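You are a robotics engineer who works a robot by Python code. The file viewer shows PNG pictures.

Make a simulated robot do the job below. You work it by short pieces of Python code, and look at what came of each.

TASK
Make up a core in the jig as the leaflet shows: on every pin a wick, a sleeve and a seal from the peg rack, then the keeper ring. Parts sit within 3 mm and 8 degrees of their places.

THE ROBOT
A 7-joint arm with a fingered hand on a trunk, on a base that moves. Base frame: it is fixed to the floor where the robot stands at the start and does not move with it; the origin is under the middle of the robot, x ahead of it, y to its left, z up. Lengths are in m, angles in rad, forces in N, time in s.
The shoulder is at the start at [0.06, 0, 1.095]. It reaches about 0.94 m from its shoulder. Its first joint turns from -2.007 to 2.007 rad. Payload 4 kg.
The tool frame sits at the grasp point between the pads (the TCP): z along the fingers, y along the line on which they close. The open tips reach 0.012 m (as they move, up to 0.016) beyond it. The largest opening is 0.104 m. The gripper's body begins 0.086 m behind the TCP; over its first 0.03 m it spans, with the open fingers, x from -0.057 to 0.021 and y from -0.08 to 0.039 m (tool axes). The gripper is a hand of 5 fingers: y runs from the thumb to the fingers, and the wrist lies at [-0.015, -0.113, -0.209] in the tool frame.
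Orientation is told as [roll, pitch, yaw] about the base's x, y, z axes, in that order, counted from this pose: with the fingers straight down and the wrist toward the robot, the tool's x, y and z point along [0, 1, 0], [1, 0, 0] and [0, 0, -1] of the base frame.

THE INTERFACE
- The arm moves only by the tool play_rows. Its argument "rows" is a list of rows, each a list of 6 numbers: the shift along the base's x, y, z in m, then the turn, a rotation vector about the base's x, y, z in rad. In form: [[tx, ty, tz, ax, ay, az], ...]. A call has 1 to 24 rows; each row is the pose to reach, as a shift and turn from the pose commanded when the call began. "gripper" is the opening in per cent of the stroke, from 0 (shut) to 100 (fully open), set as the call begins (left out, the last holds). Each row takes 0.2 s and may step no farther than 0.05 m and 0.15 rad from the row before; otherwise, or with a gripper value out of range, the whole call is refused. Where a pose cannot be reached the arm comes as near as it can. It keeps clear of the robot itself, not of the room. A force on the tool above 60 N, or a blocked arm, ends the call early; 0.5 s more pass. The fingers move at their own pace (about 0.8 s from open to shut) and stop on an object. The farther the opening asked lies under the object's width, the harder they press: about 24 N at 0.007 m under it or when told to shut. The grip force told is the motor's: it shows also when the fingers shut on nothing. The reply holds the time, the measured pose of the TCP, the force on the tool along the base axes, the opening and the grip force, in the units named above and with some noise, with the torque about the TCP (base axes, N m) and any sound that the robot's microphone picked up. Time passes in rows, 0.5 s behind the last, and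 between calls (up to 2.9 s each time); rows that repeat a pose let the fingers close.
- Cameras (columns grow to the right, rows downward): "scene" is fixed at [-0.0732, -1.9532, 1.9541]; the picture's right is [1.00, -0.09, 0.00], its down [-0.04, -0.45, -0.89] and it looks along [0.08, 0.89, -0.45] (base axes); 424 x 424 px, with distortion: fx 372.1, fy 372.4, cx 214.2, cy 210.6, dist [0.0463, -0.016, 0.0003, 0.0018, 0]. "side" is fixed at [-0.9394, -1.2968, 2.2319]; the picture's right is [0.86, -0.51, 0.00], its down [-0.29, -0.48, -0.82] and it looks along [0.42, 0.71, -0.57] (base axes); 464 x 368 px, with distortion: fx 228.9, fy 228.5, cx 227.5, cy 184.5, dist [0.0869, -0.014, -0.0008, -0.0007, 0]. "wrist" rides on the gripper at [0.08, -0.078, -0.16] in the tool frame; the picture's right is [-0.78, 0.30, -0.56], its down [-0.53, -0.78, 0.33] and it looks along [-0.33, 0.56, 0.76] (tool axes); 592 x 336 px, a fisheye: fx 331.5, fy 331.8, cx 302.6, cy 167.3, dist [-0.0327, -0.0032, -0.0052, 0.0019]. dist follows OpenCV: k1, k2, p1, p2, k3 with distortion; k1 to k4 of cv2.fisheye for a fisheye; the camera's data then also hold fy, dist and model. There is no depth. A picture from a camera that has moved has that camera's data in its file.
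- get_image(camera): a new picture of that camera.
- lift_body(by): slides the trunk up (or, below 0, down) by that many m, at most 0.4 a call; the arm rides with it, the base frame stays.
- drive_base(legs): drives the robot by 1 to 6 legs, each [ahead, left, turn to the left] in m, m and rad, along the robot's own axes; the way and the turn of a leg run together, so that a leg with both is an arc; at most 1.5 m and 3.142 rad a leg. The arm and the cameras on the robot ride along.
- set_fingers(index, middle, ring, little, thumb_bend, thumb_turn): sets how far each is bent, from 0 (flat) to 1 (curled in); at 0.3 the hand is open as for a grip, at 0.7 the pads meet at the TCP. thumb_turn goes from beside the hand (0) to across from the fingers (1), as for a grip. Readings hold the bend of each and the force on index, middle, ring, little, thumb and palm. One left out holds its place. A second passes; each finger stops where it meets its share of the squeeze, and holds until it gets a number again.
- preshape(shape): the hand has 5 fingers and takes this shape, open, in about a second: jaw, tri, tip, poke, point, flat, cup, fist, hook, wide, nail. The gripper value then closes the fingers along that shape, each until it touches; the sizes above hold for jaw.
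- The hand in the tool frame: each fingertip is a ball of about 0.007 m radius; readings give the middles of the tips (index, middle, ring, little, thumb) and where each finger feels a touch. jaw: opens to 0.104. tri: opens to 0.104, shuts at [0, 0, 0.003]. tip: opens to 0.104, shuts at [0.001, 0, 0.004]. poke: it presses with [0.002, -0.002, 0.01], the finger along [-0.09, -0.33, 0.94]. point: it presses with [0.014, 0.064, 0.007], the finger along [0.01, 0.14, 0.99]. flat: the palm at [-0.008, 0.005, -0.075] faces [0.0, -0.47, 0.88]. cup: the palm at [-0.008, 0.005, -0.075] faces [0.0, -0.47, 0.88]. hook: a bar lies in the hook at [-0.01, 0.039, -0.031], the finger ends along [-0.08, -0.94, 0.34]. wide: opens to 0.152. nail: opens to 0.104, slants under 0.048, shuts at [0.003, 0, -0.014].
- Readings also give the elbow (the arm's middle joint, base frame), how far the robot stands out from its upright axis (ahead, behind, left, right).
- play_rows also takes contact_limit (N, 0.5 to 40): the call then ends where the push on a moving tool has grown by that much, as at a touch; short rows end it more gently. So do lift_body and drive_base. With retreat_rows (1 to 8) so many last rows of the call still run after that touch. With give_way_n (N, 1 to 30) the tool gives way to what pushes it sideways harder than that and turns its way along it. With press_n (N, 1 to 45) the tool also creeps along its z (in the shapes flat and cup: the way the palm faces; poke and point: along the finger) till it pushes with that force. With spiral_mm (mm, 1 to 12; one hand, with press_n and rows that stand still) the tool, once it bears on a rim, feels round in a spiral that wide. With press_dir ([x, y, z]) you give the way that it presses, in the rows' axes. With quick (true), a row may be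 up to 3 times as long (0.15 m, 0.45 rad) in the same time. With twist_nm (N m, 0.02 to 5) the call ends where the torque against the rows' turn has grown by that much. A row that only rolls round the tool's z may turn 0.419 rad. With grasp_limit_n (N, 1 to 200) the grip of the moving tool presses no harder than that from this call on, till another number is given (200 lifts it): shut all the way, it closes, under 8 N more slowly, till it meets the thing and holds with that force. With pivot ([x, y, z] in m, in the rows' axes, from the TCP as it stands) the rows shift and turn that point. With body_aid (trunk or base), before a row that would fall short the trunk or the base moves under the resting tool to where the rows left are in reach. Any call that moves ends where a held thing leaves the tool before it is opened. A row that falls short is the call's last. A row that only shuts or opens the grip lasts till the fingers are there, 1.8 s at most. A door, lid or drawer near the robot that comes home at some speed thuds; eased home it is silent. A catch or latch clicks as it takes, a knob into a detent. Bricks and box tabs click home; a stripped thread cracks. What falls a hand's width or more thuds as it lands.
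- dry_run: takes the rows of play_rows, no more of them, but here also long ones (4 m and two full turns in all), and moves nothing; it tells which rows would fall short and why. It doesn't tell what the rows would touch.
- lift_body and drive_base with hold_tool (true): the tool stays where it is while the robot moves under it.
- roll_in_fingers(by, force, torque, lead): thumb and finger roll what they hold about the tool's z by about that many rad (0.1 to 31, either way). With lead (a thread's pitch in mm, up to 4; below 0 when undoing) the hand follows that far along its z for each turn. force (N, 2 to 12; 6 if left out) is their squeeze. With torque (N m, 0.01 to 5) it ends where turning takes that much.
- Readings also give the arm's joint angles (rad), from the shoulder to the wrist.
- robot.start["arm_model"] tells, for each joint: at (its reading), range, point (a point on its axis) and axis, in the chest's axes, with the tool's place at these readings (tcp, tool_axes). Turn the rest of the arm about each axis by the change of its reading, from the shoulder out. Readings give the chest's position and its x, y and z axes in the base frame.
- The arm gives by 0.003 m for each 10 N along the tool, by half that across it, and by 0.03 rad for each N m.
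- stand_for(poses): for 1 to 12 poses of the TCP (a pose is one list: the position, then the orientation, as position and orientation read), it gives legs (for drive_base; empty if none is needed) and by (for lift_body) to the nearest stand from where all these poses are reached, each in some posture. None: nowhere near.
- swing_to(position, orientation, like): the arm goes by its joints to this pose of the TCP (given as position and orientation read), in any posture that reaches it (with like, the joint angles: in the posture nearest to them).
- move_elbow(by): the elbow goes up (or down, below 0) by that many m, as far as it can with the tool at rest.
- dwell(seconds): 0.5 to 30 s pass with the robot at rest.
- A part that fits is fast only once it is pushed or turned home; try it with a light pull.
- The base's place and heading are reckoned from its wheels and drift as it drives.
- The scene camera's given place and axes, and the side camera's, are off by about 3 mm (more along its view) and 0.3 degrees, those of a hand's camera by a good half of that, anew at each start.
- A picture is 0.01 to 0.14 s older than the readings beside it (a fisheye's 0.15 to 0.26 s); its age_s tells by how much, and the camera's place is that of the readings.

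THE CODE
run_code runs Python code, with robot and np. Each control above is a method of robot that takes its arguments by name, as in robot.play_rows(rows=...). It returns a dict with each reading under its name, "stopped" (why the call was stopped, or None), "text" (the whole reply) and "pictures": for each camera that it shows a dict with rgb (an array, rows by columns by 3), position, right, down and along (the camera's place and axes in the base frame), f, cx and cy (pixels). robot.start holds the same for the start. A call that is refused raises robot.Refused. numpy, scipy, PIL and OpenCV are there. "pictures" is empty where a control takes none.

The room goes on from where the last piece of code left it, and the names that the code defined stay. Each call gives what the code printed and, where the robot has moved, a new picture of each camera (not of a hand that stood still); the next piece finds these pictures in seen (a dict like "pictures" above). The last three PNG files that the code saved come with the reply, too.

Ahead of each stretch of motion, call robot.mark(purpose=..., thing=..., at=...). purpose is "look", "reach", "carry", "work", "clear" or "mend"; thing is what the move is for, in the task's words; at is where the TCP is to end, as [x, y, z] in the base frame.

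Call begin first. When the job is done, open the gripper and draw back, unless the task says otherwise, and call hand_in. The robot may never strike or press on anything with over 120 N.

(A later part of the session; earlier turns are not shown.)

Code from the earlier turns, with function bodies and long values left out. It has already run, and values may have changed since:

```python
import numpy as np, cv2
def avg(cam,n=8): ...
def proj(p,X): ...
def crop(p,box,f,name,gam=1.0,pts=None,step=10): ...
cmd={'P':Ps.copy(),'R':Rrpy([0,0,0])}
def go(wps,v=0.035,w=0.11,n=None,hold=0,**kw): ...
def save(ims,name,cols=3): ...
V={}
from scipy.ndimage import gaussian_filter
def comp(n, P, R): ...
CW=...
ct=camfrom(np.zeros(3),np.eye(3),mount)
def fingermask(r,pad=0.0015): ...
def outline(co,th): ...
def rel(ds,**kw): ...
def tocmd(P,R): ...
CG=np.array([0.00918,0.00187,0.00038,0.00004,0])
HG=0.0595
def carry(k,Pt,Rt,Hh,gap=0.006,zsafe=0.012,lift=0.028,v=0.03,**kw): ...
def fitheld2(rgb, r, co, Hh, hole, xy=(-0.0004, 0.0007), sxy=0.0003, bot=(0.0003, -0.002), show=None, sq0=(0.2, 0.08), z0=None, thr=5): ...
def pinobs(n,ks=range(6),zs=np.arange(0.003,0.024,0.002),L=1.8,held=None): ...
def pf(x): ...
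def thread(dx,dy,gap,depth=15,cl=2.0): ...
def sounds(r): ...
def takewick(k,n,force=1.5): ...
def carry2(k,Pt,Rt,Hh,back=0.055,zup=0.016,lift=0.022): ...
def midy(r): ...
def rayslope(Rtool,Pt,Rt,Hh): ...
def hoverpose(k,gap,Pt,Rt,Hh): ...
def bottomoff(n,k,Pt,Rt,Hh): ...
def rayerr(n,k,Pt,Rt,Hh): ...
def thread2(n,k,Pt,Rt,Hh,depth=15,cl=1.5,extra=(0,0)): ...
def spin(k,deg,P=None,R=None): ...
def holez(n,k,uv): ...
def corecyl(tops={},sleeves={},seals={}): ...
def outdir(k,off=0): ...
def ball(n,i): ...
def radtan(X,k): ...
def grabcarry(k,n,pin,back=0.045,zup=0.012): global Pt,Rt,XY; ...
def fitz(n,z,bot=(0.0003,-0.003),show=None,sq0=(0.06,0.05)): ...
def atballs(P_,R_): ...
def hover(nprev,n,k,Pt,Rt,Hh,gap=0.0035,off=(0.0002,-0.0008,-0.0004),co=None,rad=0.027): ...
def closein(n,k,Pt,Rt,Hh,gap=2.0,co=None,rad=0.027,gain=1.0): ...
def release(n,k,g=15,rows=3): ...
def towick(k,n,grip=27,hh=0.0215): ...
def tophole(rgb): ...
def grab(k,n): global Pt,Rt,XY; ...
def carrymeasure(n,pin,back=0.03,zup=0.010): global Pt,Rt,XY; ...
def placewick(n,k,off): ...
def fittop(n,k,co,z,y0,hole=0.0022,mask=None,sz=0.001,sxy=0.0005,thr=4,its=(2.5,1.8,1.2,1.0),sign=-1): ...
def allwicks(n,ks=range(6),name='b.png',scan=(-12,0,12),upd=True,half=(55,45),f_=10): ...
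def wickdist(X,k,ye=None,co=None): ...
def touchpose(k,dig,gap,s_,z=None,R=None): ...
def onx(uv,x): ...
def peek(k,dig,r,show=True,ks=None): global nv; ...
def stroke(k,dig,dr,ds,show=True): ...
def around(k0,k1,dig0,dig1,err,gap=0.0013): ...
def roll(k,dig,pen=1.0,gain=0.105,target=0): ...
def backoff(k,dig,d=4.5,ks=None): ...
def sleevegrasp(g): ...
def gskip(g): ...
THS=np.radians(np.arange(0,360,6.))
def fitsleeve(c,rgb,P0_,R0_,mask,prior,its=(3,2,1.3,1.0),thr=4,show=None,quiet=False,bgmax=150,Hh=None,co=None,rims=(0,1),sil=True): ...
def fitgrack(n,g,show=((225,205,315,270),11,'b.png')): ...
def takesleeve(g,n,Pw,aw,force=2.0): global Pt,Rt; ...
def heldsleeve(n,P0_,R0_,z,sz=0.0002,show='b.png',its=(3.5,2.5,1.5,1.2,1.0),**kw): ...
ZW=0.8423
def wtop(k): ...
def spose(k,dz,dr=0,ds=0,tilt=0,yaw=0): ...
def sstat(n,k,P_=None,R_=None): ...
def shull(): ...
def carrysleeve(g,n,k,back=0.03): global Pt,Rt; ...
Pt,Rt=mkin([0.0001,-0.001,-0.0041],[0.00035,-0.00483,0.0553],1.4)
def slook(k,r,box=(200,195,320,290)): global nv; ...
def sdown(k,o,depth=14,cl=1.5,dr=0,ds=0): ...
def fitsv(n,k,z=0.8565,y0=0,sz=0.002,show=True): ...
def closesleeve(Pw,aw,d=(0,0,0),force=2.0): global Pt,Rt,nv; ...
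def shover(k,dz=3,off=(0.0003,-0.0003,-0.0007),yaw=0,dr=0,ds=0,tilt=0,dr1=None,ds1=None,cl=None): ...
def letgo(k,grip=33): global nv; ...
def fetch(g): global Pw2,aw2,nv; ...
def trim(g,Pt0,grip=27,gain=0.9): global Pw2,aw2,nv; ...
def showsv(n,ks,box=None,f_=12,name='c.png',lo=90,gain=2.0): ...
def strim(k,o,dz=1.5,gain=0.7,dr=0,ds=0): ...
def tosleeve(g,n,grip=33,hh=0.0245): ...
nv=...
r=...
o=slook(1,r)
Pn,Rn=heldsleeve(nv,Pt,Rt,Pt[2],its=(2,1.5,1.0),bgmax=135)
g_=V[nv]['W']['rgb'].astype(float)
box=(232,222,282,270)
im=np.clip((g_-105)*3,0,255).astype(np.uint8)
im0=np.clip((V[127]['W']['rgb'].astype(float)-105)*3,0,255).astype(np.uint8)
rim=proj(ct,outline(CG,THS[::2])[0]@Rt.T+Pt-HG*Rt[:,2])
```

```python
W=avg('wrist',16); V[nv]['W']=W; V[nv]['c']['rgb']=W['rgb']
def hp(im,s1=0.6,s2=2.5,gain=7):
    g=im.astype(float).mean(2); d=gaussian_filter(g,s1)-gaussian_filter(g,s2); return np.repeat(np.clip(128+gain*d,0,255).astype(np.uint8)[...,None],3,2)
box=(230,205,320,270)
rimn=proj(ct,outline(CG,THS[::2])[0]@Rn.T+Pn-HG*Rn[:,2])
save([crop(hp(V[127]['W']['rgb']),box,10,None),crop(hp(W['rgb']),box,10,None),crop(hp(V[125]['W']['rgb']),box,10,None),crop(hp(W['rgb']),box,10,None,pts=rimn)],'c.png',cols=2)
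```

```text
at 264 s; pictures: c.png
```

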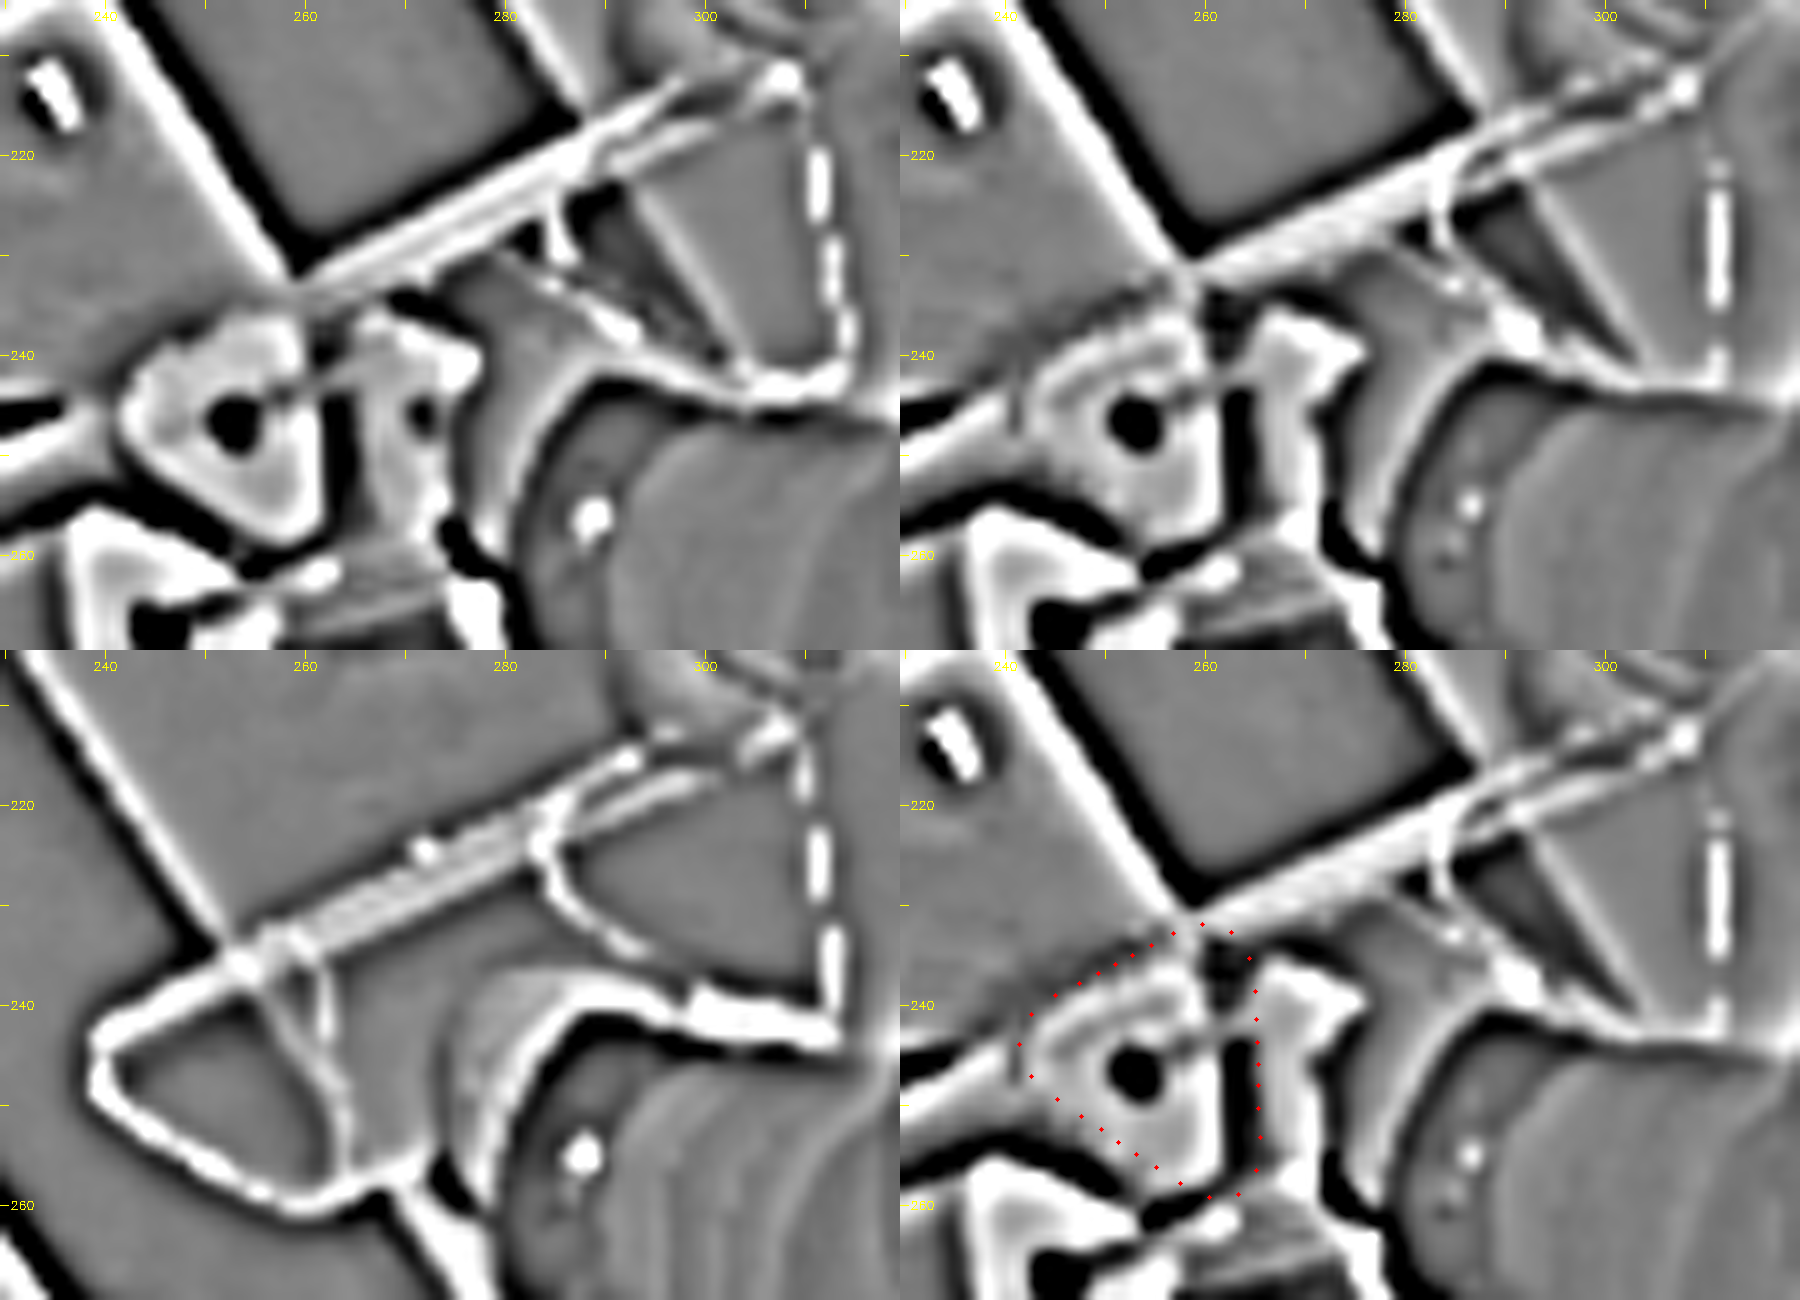

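```python
def heldv(n,P0_,R0_,z,xv=None,sx=0.3,show='b.png',bgmax=135,extra=None):
    m=fingermask(V[n]['r'],0.0006); m[246:,:290]=1; pf=outline(CG,np.radians(np.arange(0,360,2.)))[0]
    def pr(P_,R_):
        out=[(P_[2]-z)/0.0003,R_[0,2]/0.08,R_[1,2]/0.08]
        if xv is not None: out.append((proj(ct,pf@R_.T+P_-HG*R_[:,2])[:,0].min()-xv)/sx*2)
        return out
    P_,R_=fitsleeve(ct,V[n]['W']['rgb'],P0_,R0_,m,pr,its=(2,1.5,1.2,1.0),rims=(0,),bgmax=bgmax,show=((225,200,320,270),11,show) if show else None)
    print('held top',np.round(P_*1e3,2),'bottom',np.round((P_-HG*R_[:,2])*1e3,2),'yaw',round(np.degrees(np.arctan2(R_[0,0],R_[1,0])),1)); return P_,R_
for n_,xv in((125,239.5),(126,239.5),(127,239.5)):
    P_,R_=heldv(n_,Pt,Rt,Pt[2],xv,show=None); sstat(n_,1,P_,R_)
P_,R_=heldv(nv,Pn,Rn,Pt[2],241.0); o=sstat(nv,1,P_,R_)
```

```text
sleeve n [37  0 14] med 0.12 bias -0.0 sd [ 0.19  0.18  0.34  4.88  3.13 13.16]
held top [-0.58 -0.57 -3.08] bottom [-0.72 -5.46 56.22] yaw -3.5
bottom (rad,tan,z) [ 14.3  -27.55  37.47] tilt (out,tan) [ 0.5 -1.1] yaw -4.1
sleeve n [32  0 15] med 0.15 bias -0.02 sd [ 0.19  0.17  0.29  5.6   3.55 15.34]
held top [-0.76 -0.4  -2.95] bottom [-0.71 -5.4  56.34] yaw -3.3
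bottom (rad,tan,z) [-0.22  1.27  3.46] tilt (out,tan) [ 0.2 -0.4] yaw -2.2
sleeve n [33  0 13] med 0.11 bias -0.08 sd [ 0.24  0.24  0.43  5.76  3.41 13.58]
held top [-1.06 -0.65 -3.19] bottom [-0.97 -6.36 56.04] yaw -1.5
bottom (rad,tan,z) [-1.04  0.96  1.28] tilt (out,tan) [ 0.5 -1. ] yaw -0.4
sleeve n [32  0 15] med 0.1 bias 0.07 sd [ 0.17  0.15  0.28  5.    3.06 14.53]
held top [-0.58 -1.19 -2.84] bottom [-1.39 -3.32 56.62] yaw -6.7
bottom (rad,tan,z) [ 0.18 -1.76  1.27] tilt (out,tan) [-0.5  2.4] yaw -5.6
at 264 s; pictures: b.png
```

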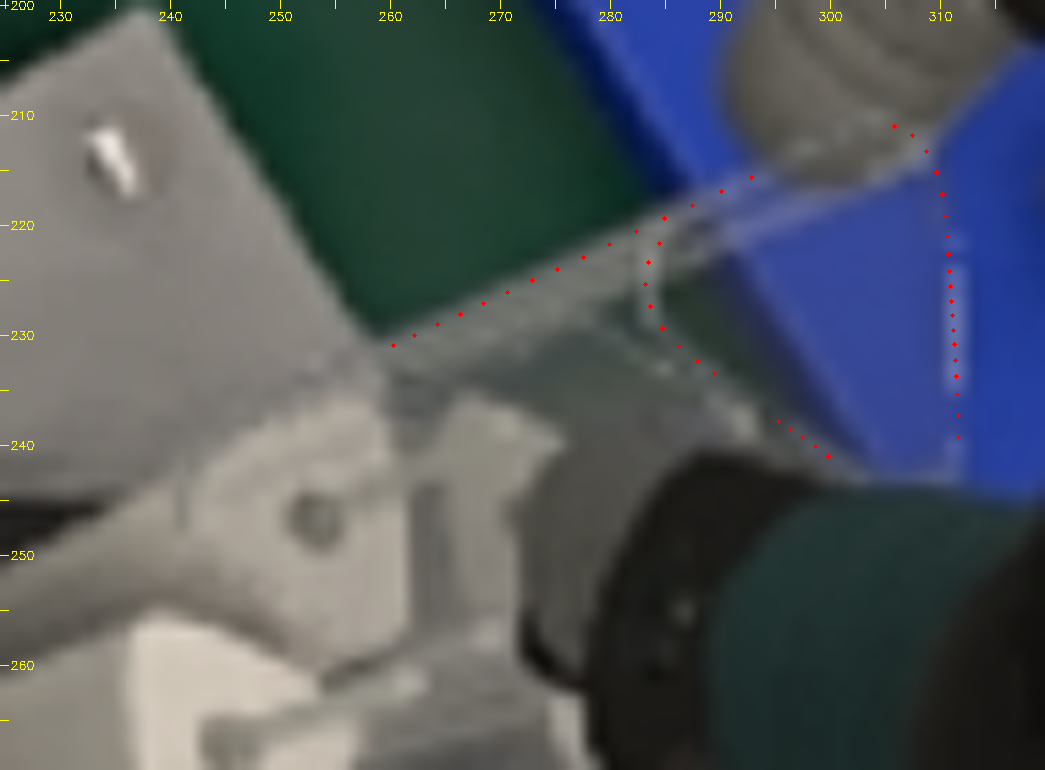

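```python
Pt,Rt=P_,R_
Pp,Rp=comp(nv,*spose(1,1.8,-0.1,-0.15,0,-2.0))
r=go([(Pp,Rp)],n=3,hold=2,quiet=True); print(r['finger forces'],r['ft_force'])
o=slook(1,r)
P_,R_=heldv(nv,Pt,Rt,Pt[2],None); sstat(nv,1,P_,R_)
rimn=proj(ct,outline(CG,THS[::2])[0]@Rt.T+Pt-HG*Rt[:,2]); box=(230,220,285,270)
save([crop(hp(V[nv]['W']['rgb']),box,16,None),crop(hp(V[nv]['W']['rgb']),box,16,None,pts=rimn)],'c.png',cols=2)
```

```text
[1.9, 0.1, 0.1, 0.0, 2.1, 0.0] [0.1, 0.4, 0.4]
locjig 130 n [ 5 21 17 11  0  0  0  0  0  0] lm 8 med 0.1 d [-1.  -0.8 -0.2  3.1  0.1 -1.1] est-cmd [-0.4  1.  -0. ] [ 6. -0. 10.]
bottom (rad,tan,z) [ 0.22 -1.25  2.7 ] tilt (out,tan) [-0.2  0.3] yaw -2.2
sleeve n [35  0 14] med 0.11 bias 0.07 sd [ 0.17  0.16  0.3   8.38  8.14 13.84]
held top [-1.39 -1.07 -2.84] bottom [-1.49 -4.07 56.58] yaw -2.5
bottom (rad,tan,z) [-0.28 -0.69  2.71] tilt (out,tan) [-0.3 -0.7] yaw 1.9
at 265 s; pictures: scene, wrist, side, a.png, b.png, c.png
```

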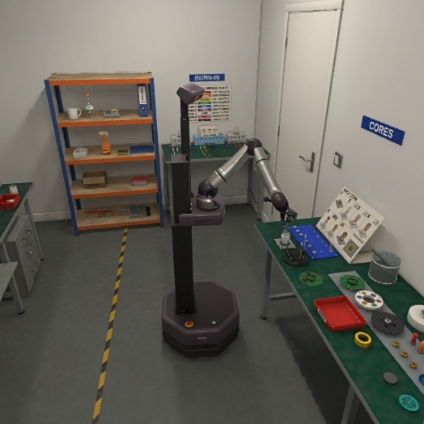

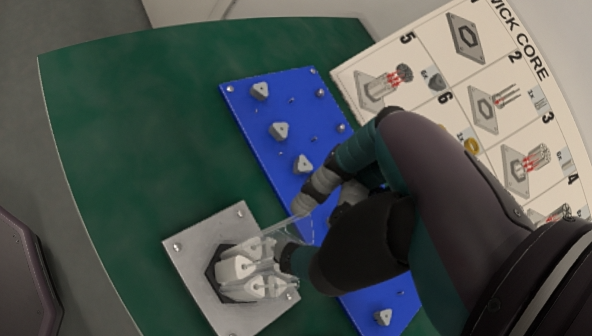

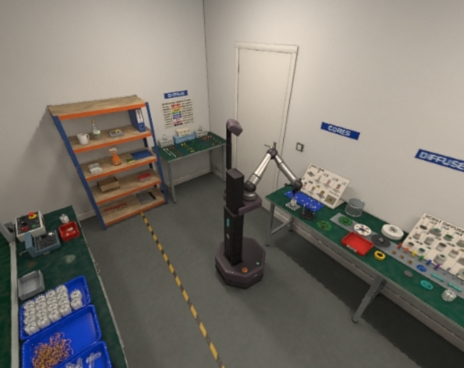

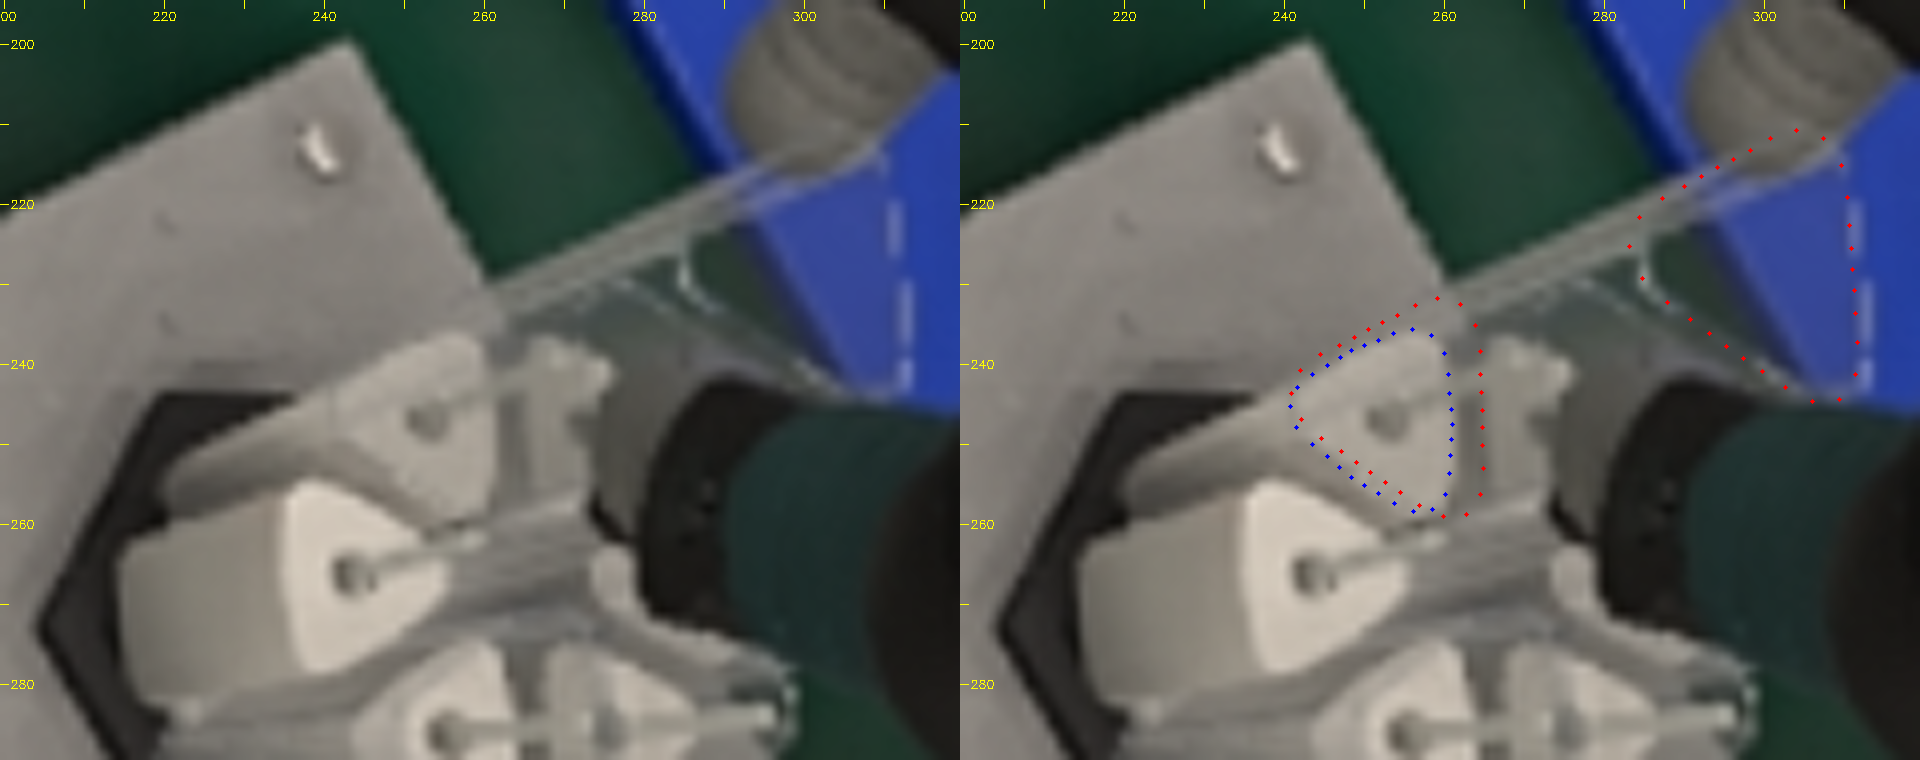

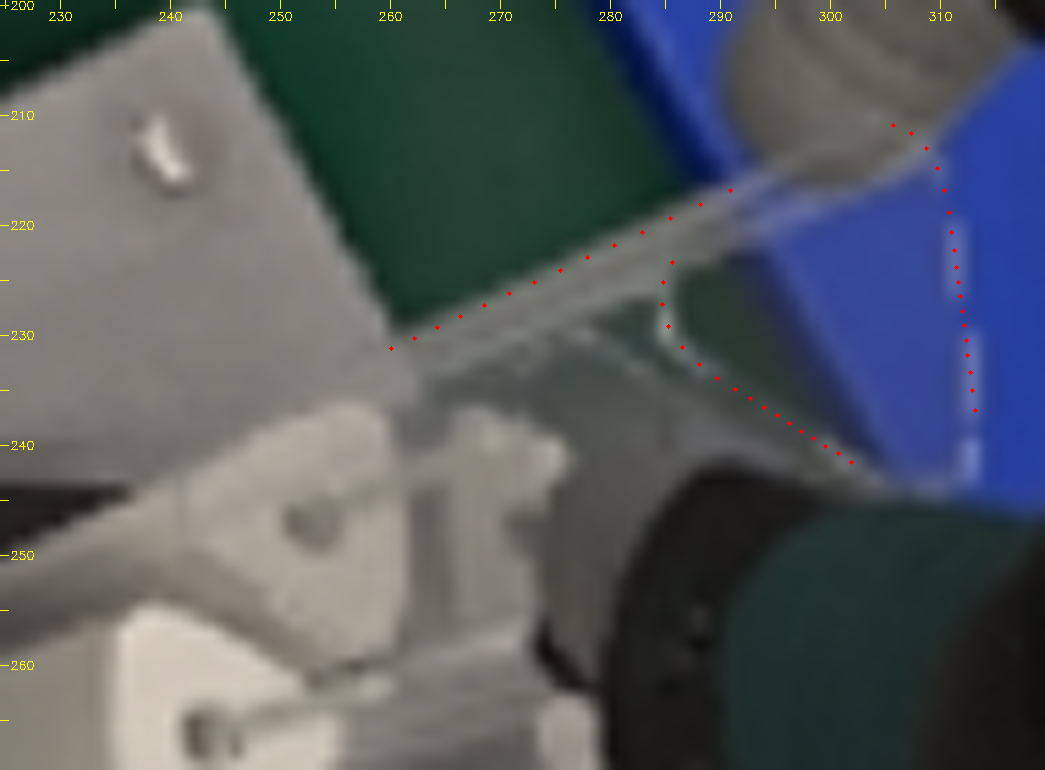

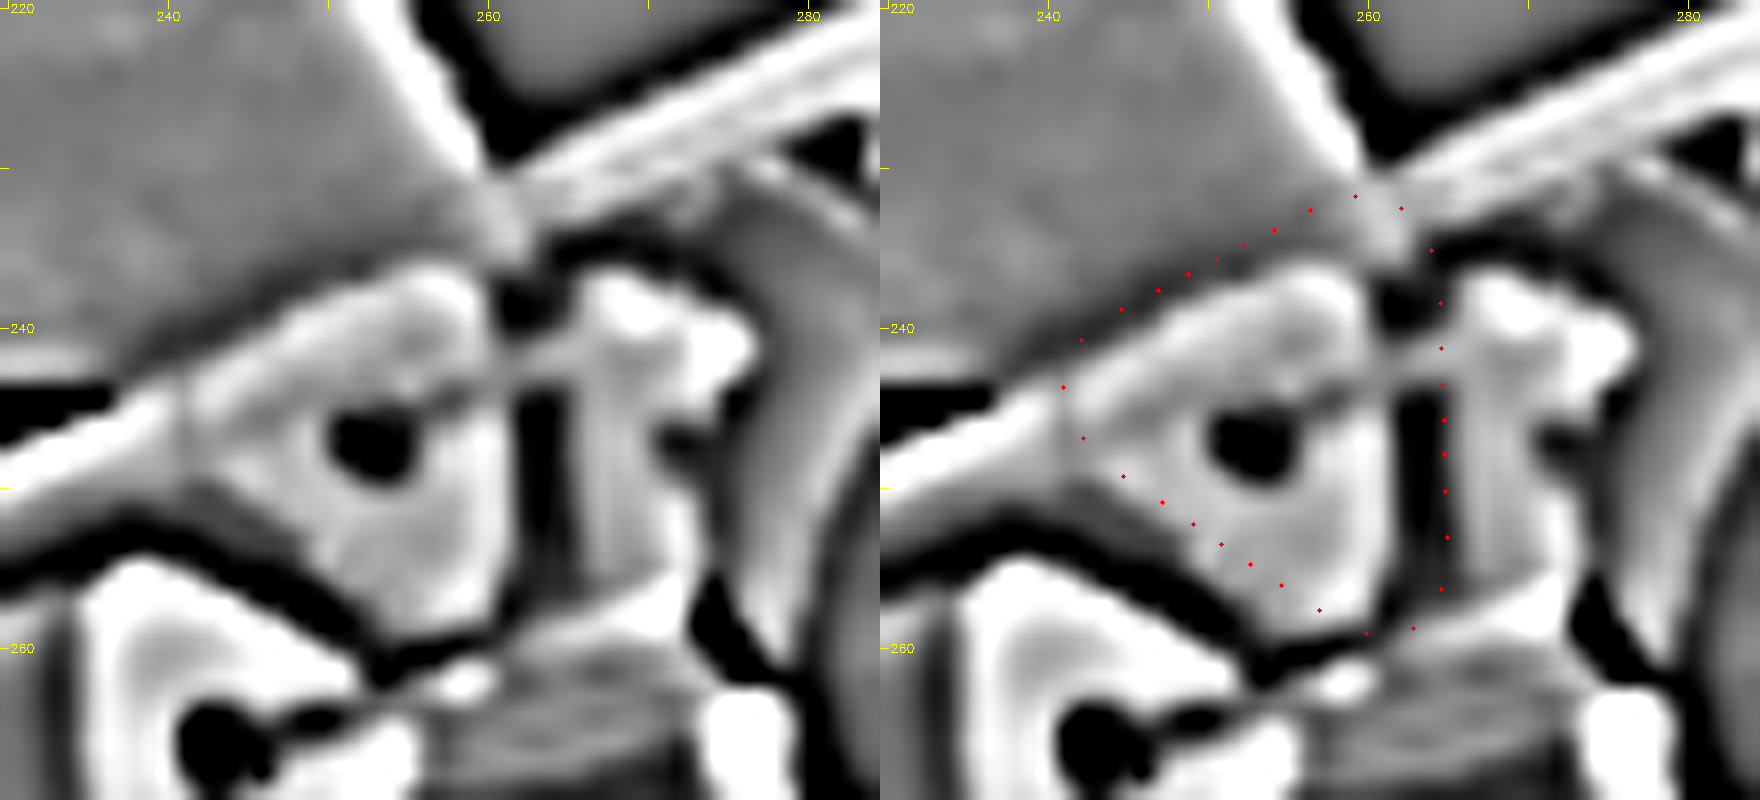

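```python
Pt,Rt=heldv(nv,P_,R_,Pt[2],241.0,show=None); o=sstat(nv,1)
f=fittop(nv,1,CW,ZW,-3.5); print(f['yaw'],f['d'],f['d']@outdir(1),f['d']@outdir(1,90))
robot.mark(purpose='carry',thing='sleeve',at=[float(x) for x in tocmd(*spose(1,-11))[0]])
r,o=strim(1,o,dz=1.4,gain=0.8,dr=0.0,ds=0.0)
P_,R_=heldv(nv,Pt,Rt,Pt[2],None); sstat(nv,1,P_,R_)
rimn=proj(ct,outline(CG,THS[::2])[0]@Rt.T+Pt-HG*Rt[:,2]); box=(230,220,285,270)
save([crop(hp(V[nv]['W']['rgb']),box,16,None),crop(hp(V[nv]['W']['rgb']),box,16,None,pts=rimn)],'c.png',cols=2)
```

```text
sleeve n [34  0 14] med 0.1 bias 0.07 sd [ 0.17  0.15  0.28  5.17  3.17 14.03]
held top [-1.38 -1.04 -2.82] bottom [-1.57 -4.04 56.6 ] yaw -2.3
bottom (rad,tan,z) [-0.33 -0.77  2.69] tilt (out,tan) [-0.2 -0.7] yaw 2.2
-5.930134229652036 [ 0.0951 -0.3485  0.291 ] -0.35713088100515006 -0.05459119672300333
locjig 131 n [ 5 21 17 11  0  0  0  0  0  0] lm 7 med 0.11 d [-0.7 -0.1 -0.2  1.3  1.1  1.4] est-cmd [-0.5  1.6  0. ] [ 5.  1. 12.]
bottom (rad,tan,z) [ 0.41 -0.02  1.44] tilt (out,tan) [-0.1 -0.8] yaw 2.3
sleeve n [34  0 13] med 0.12 bias 0.08 sd [ 0.18  0.16  0.3   8.42  7.81 13.72]
held top [-1.37 -1.07 -2.83] bottom [-1.51 -4.09 56.59] yaw -2.5
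bottom (rad,tan,z) [0.43 0.05 1.45] tilt (out,tan) [-0.2 -0.8] yaw 2.1
at 266 s; pictures: scene, wrist, side, a.png, b.png, c.png
```

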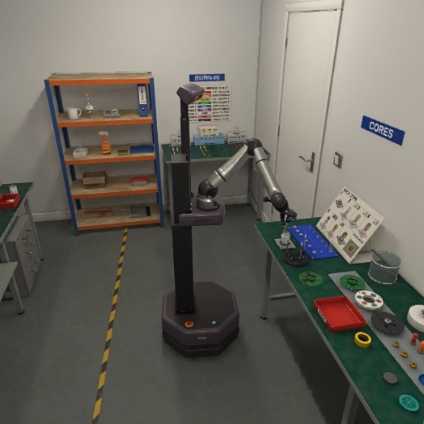

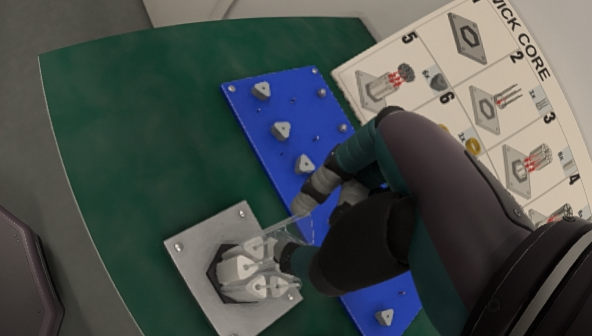

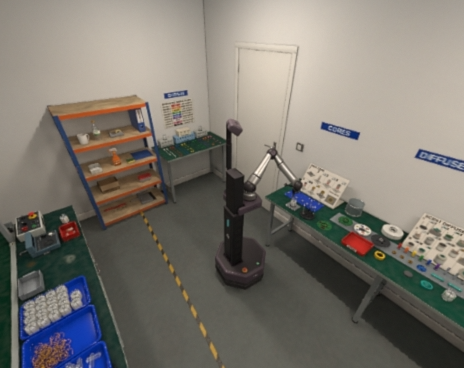

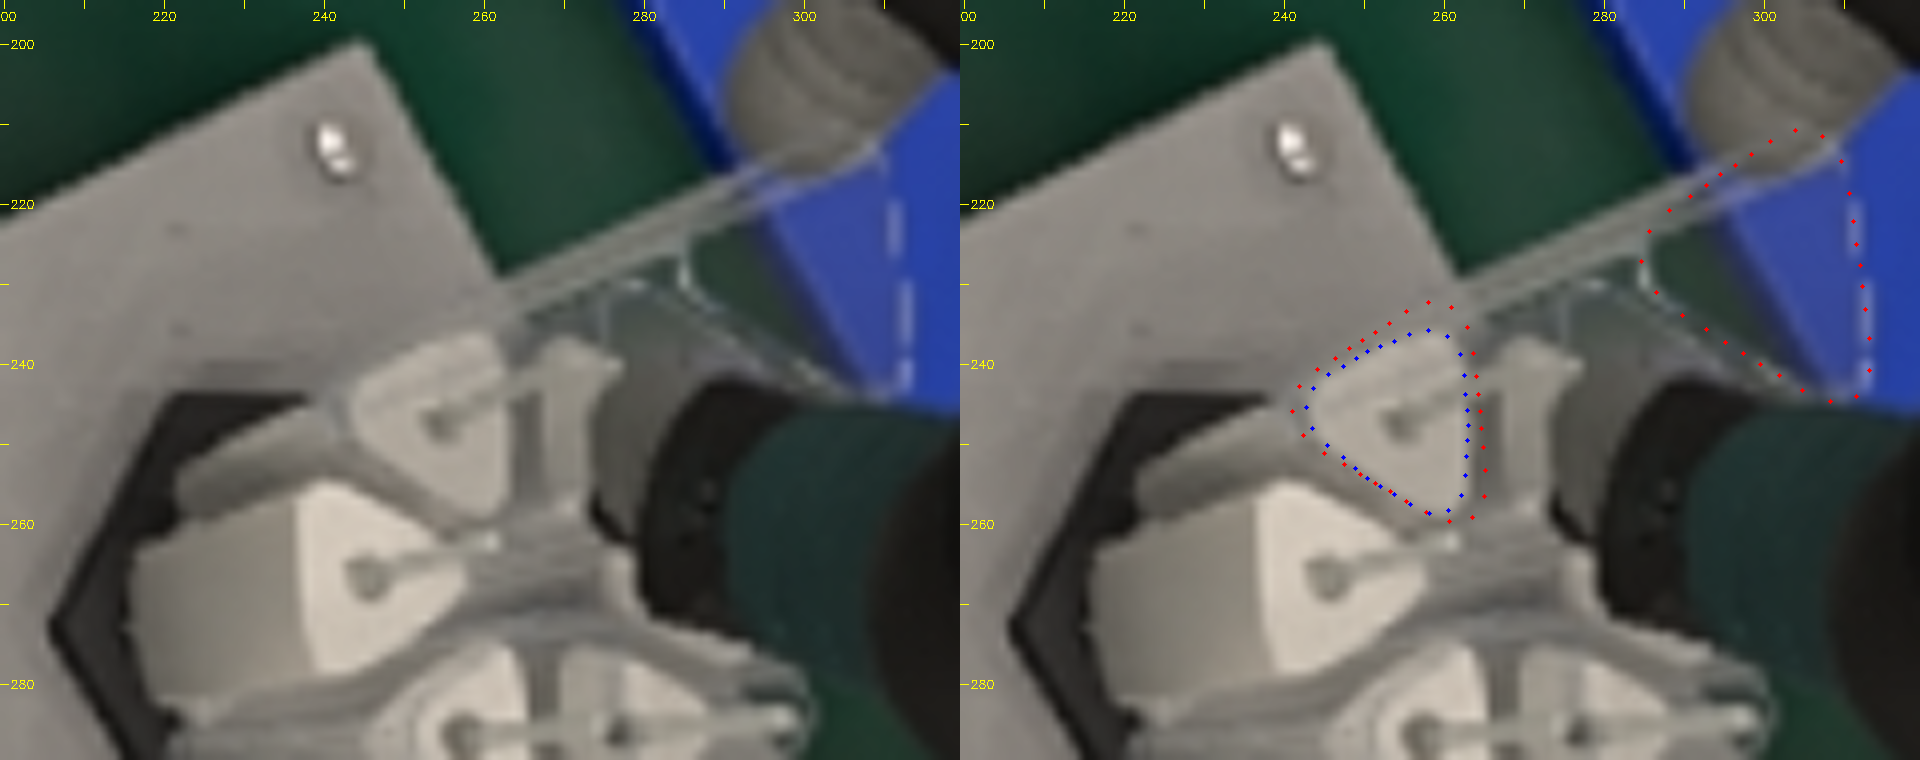

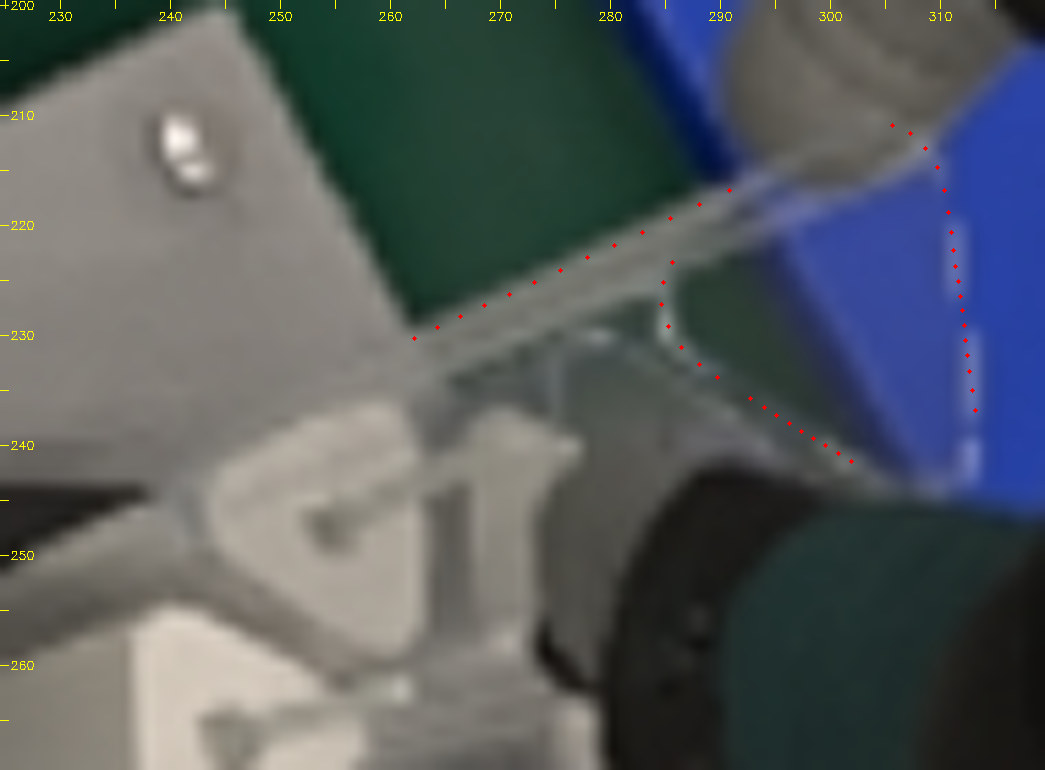

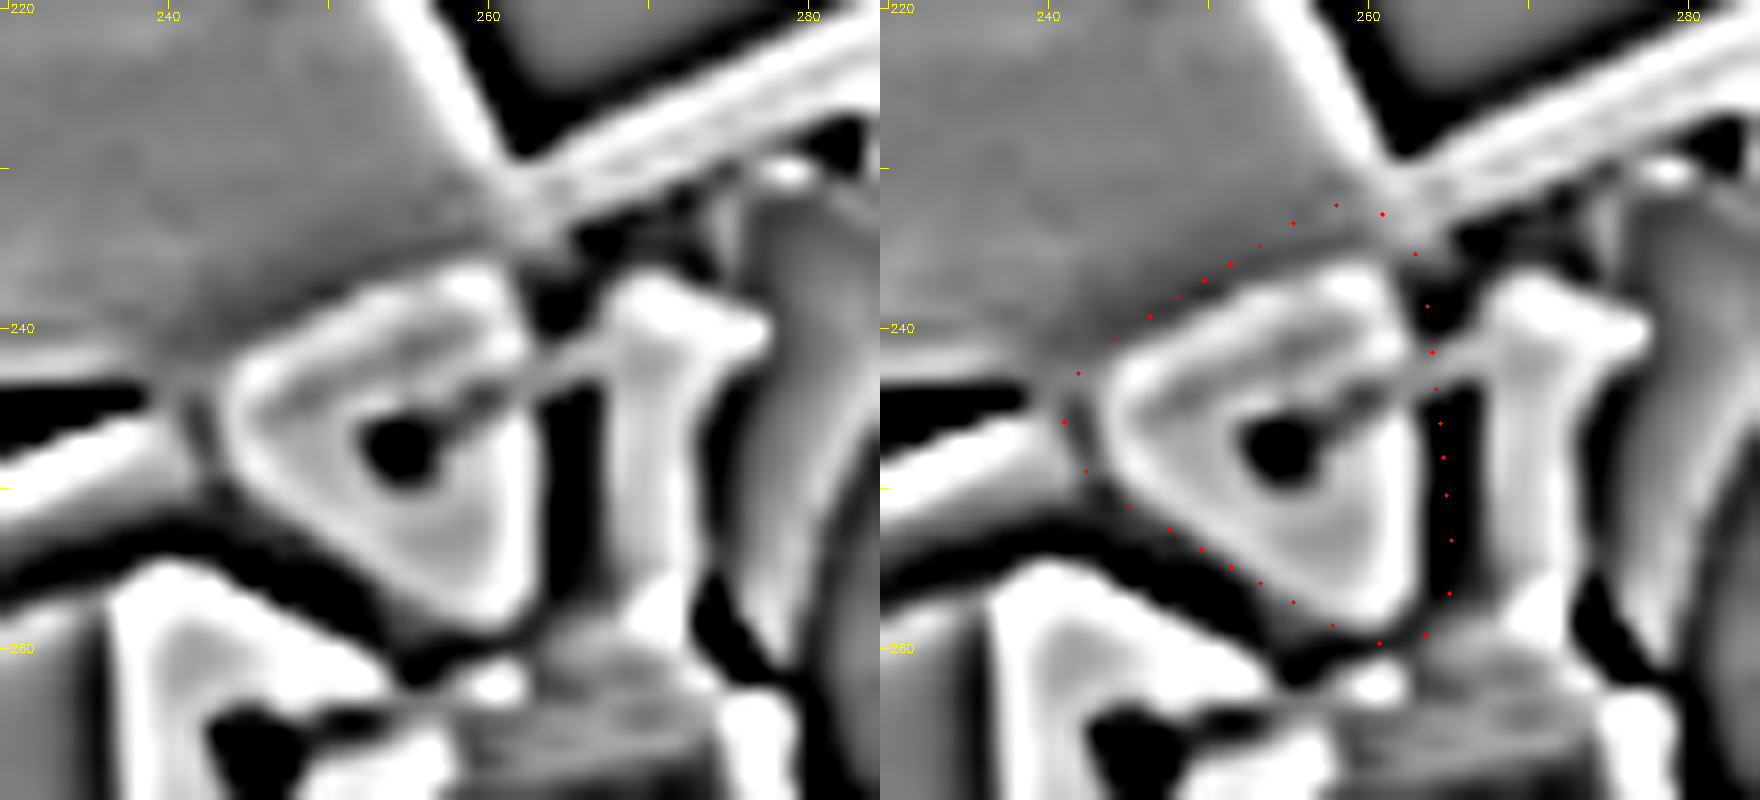

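```python
r,o=sdown(1,o,depth=11.5,cl=1.3,dr=0.1,ds=0.0)
```

```text
stopped in row 4: the force on the tool changed by as much as was asked; the commanded pose now lies on the row's line, as far along as the tool got [-0.4, 0.4, 0.2] None [2.1, 0.1, 0.0, 0.0, 2.1, 0.0] []
locjig 132 n [ 5 21 17 11  0  0  0  1  0  0] lm 7 med 0.11 d [-0.9 -0.9 -0.5  1.3  1.4  2.2] est-cmd [-1.4 -1.1 -0.6] [ 5.  1. 12.]
bottom (rad,tan,z) [0.45 0.62 0.01] tilt (out,tan) [-0.1 -0.8] yaw 2.3
at 267 s; pictures: scene, wrist, side, a.png
```

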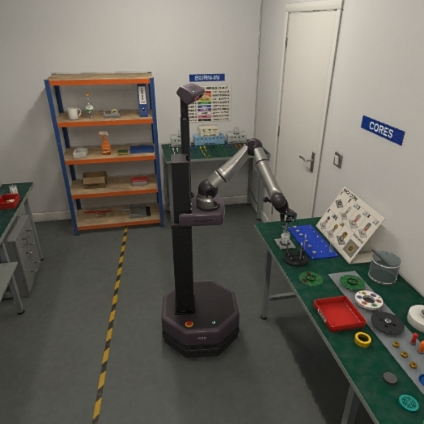

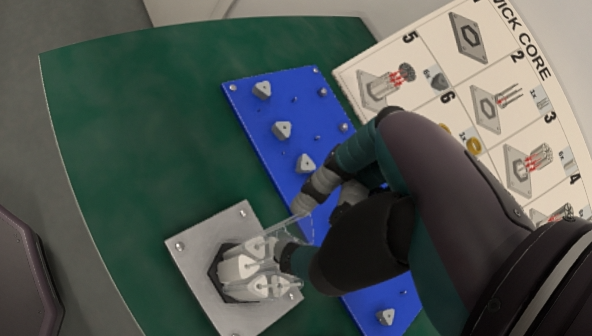

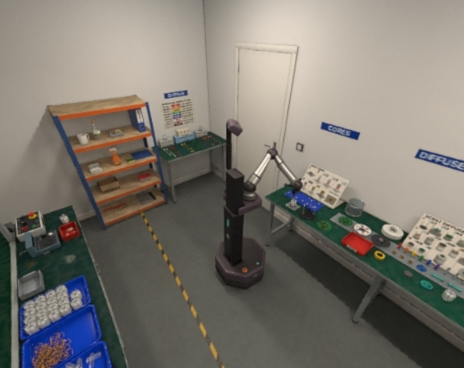

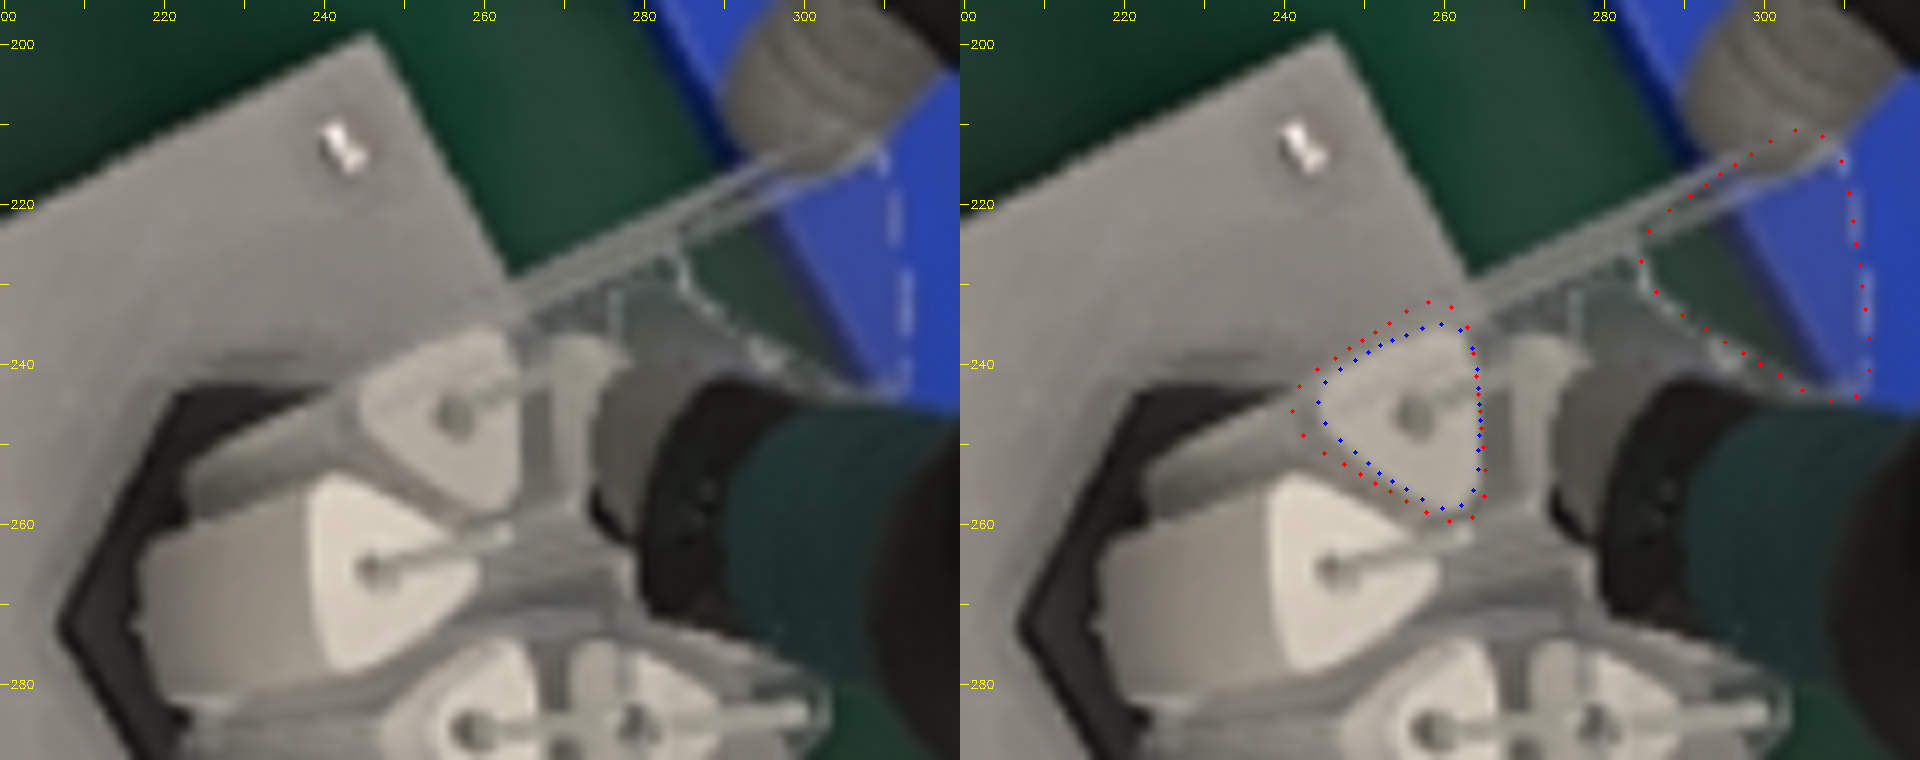

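```python
lat=-0.6*outdir(1)-0.55*outdir(1,90)
r=rel([lat*0.5+[0,0,0.5],lat+[0,0,0.5],lat+[0,0,0],lat+[0,0,-1],lat+[0,0,-2.2],lat+[0,0,-3.5],lat+[0,0,-3.5],lat+[0,0,-3.5]],contact_limit=2.2,quiet=True); print(r['stopped'],r['ft_force'],r.get('mean force'),r['finger forces'])
o=slook(1,r)
```

```text
None [0.1, 0.1, -0.6] [0.15, -0.12, 0.05] [2.1, 0.0, 0.0, 0.0, 2.2, 0.1]
locjig 133 n [ 5 21 17 11  0  0  0  1  0  0] lm 7 med 0.12 d [-0.1 -1.5 -0.3  1.4  1.6  1.3] est-cmd [-1.2 -1.2 -0.7] [ 6.  1. 12.]
bottom (rad,tan,z) [-0.19 -0.09 -3.68] tilt (out,tan) [-0.2 -0.7] yaw 2.3
at 269 s; pictures: scene, wrist, side, a.png
```

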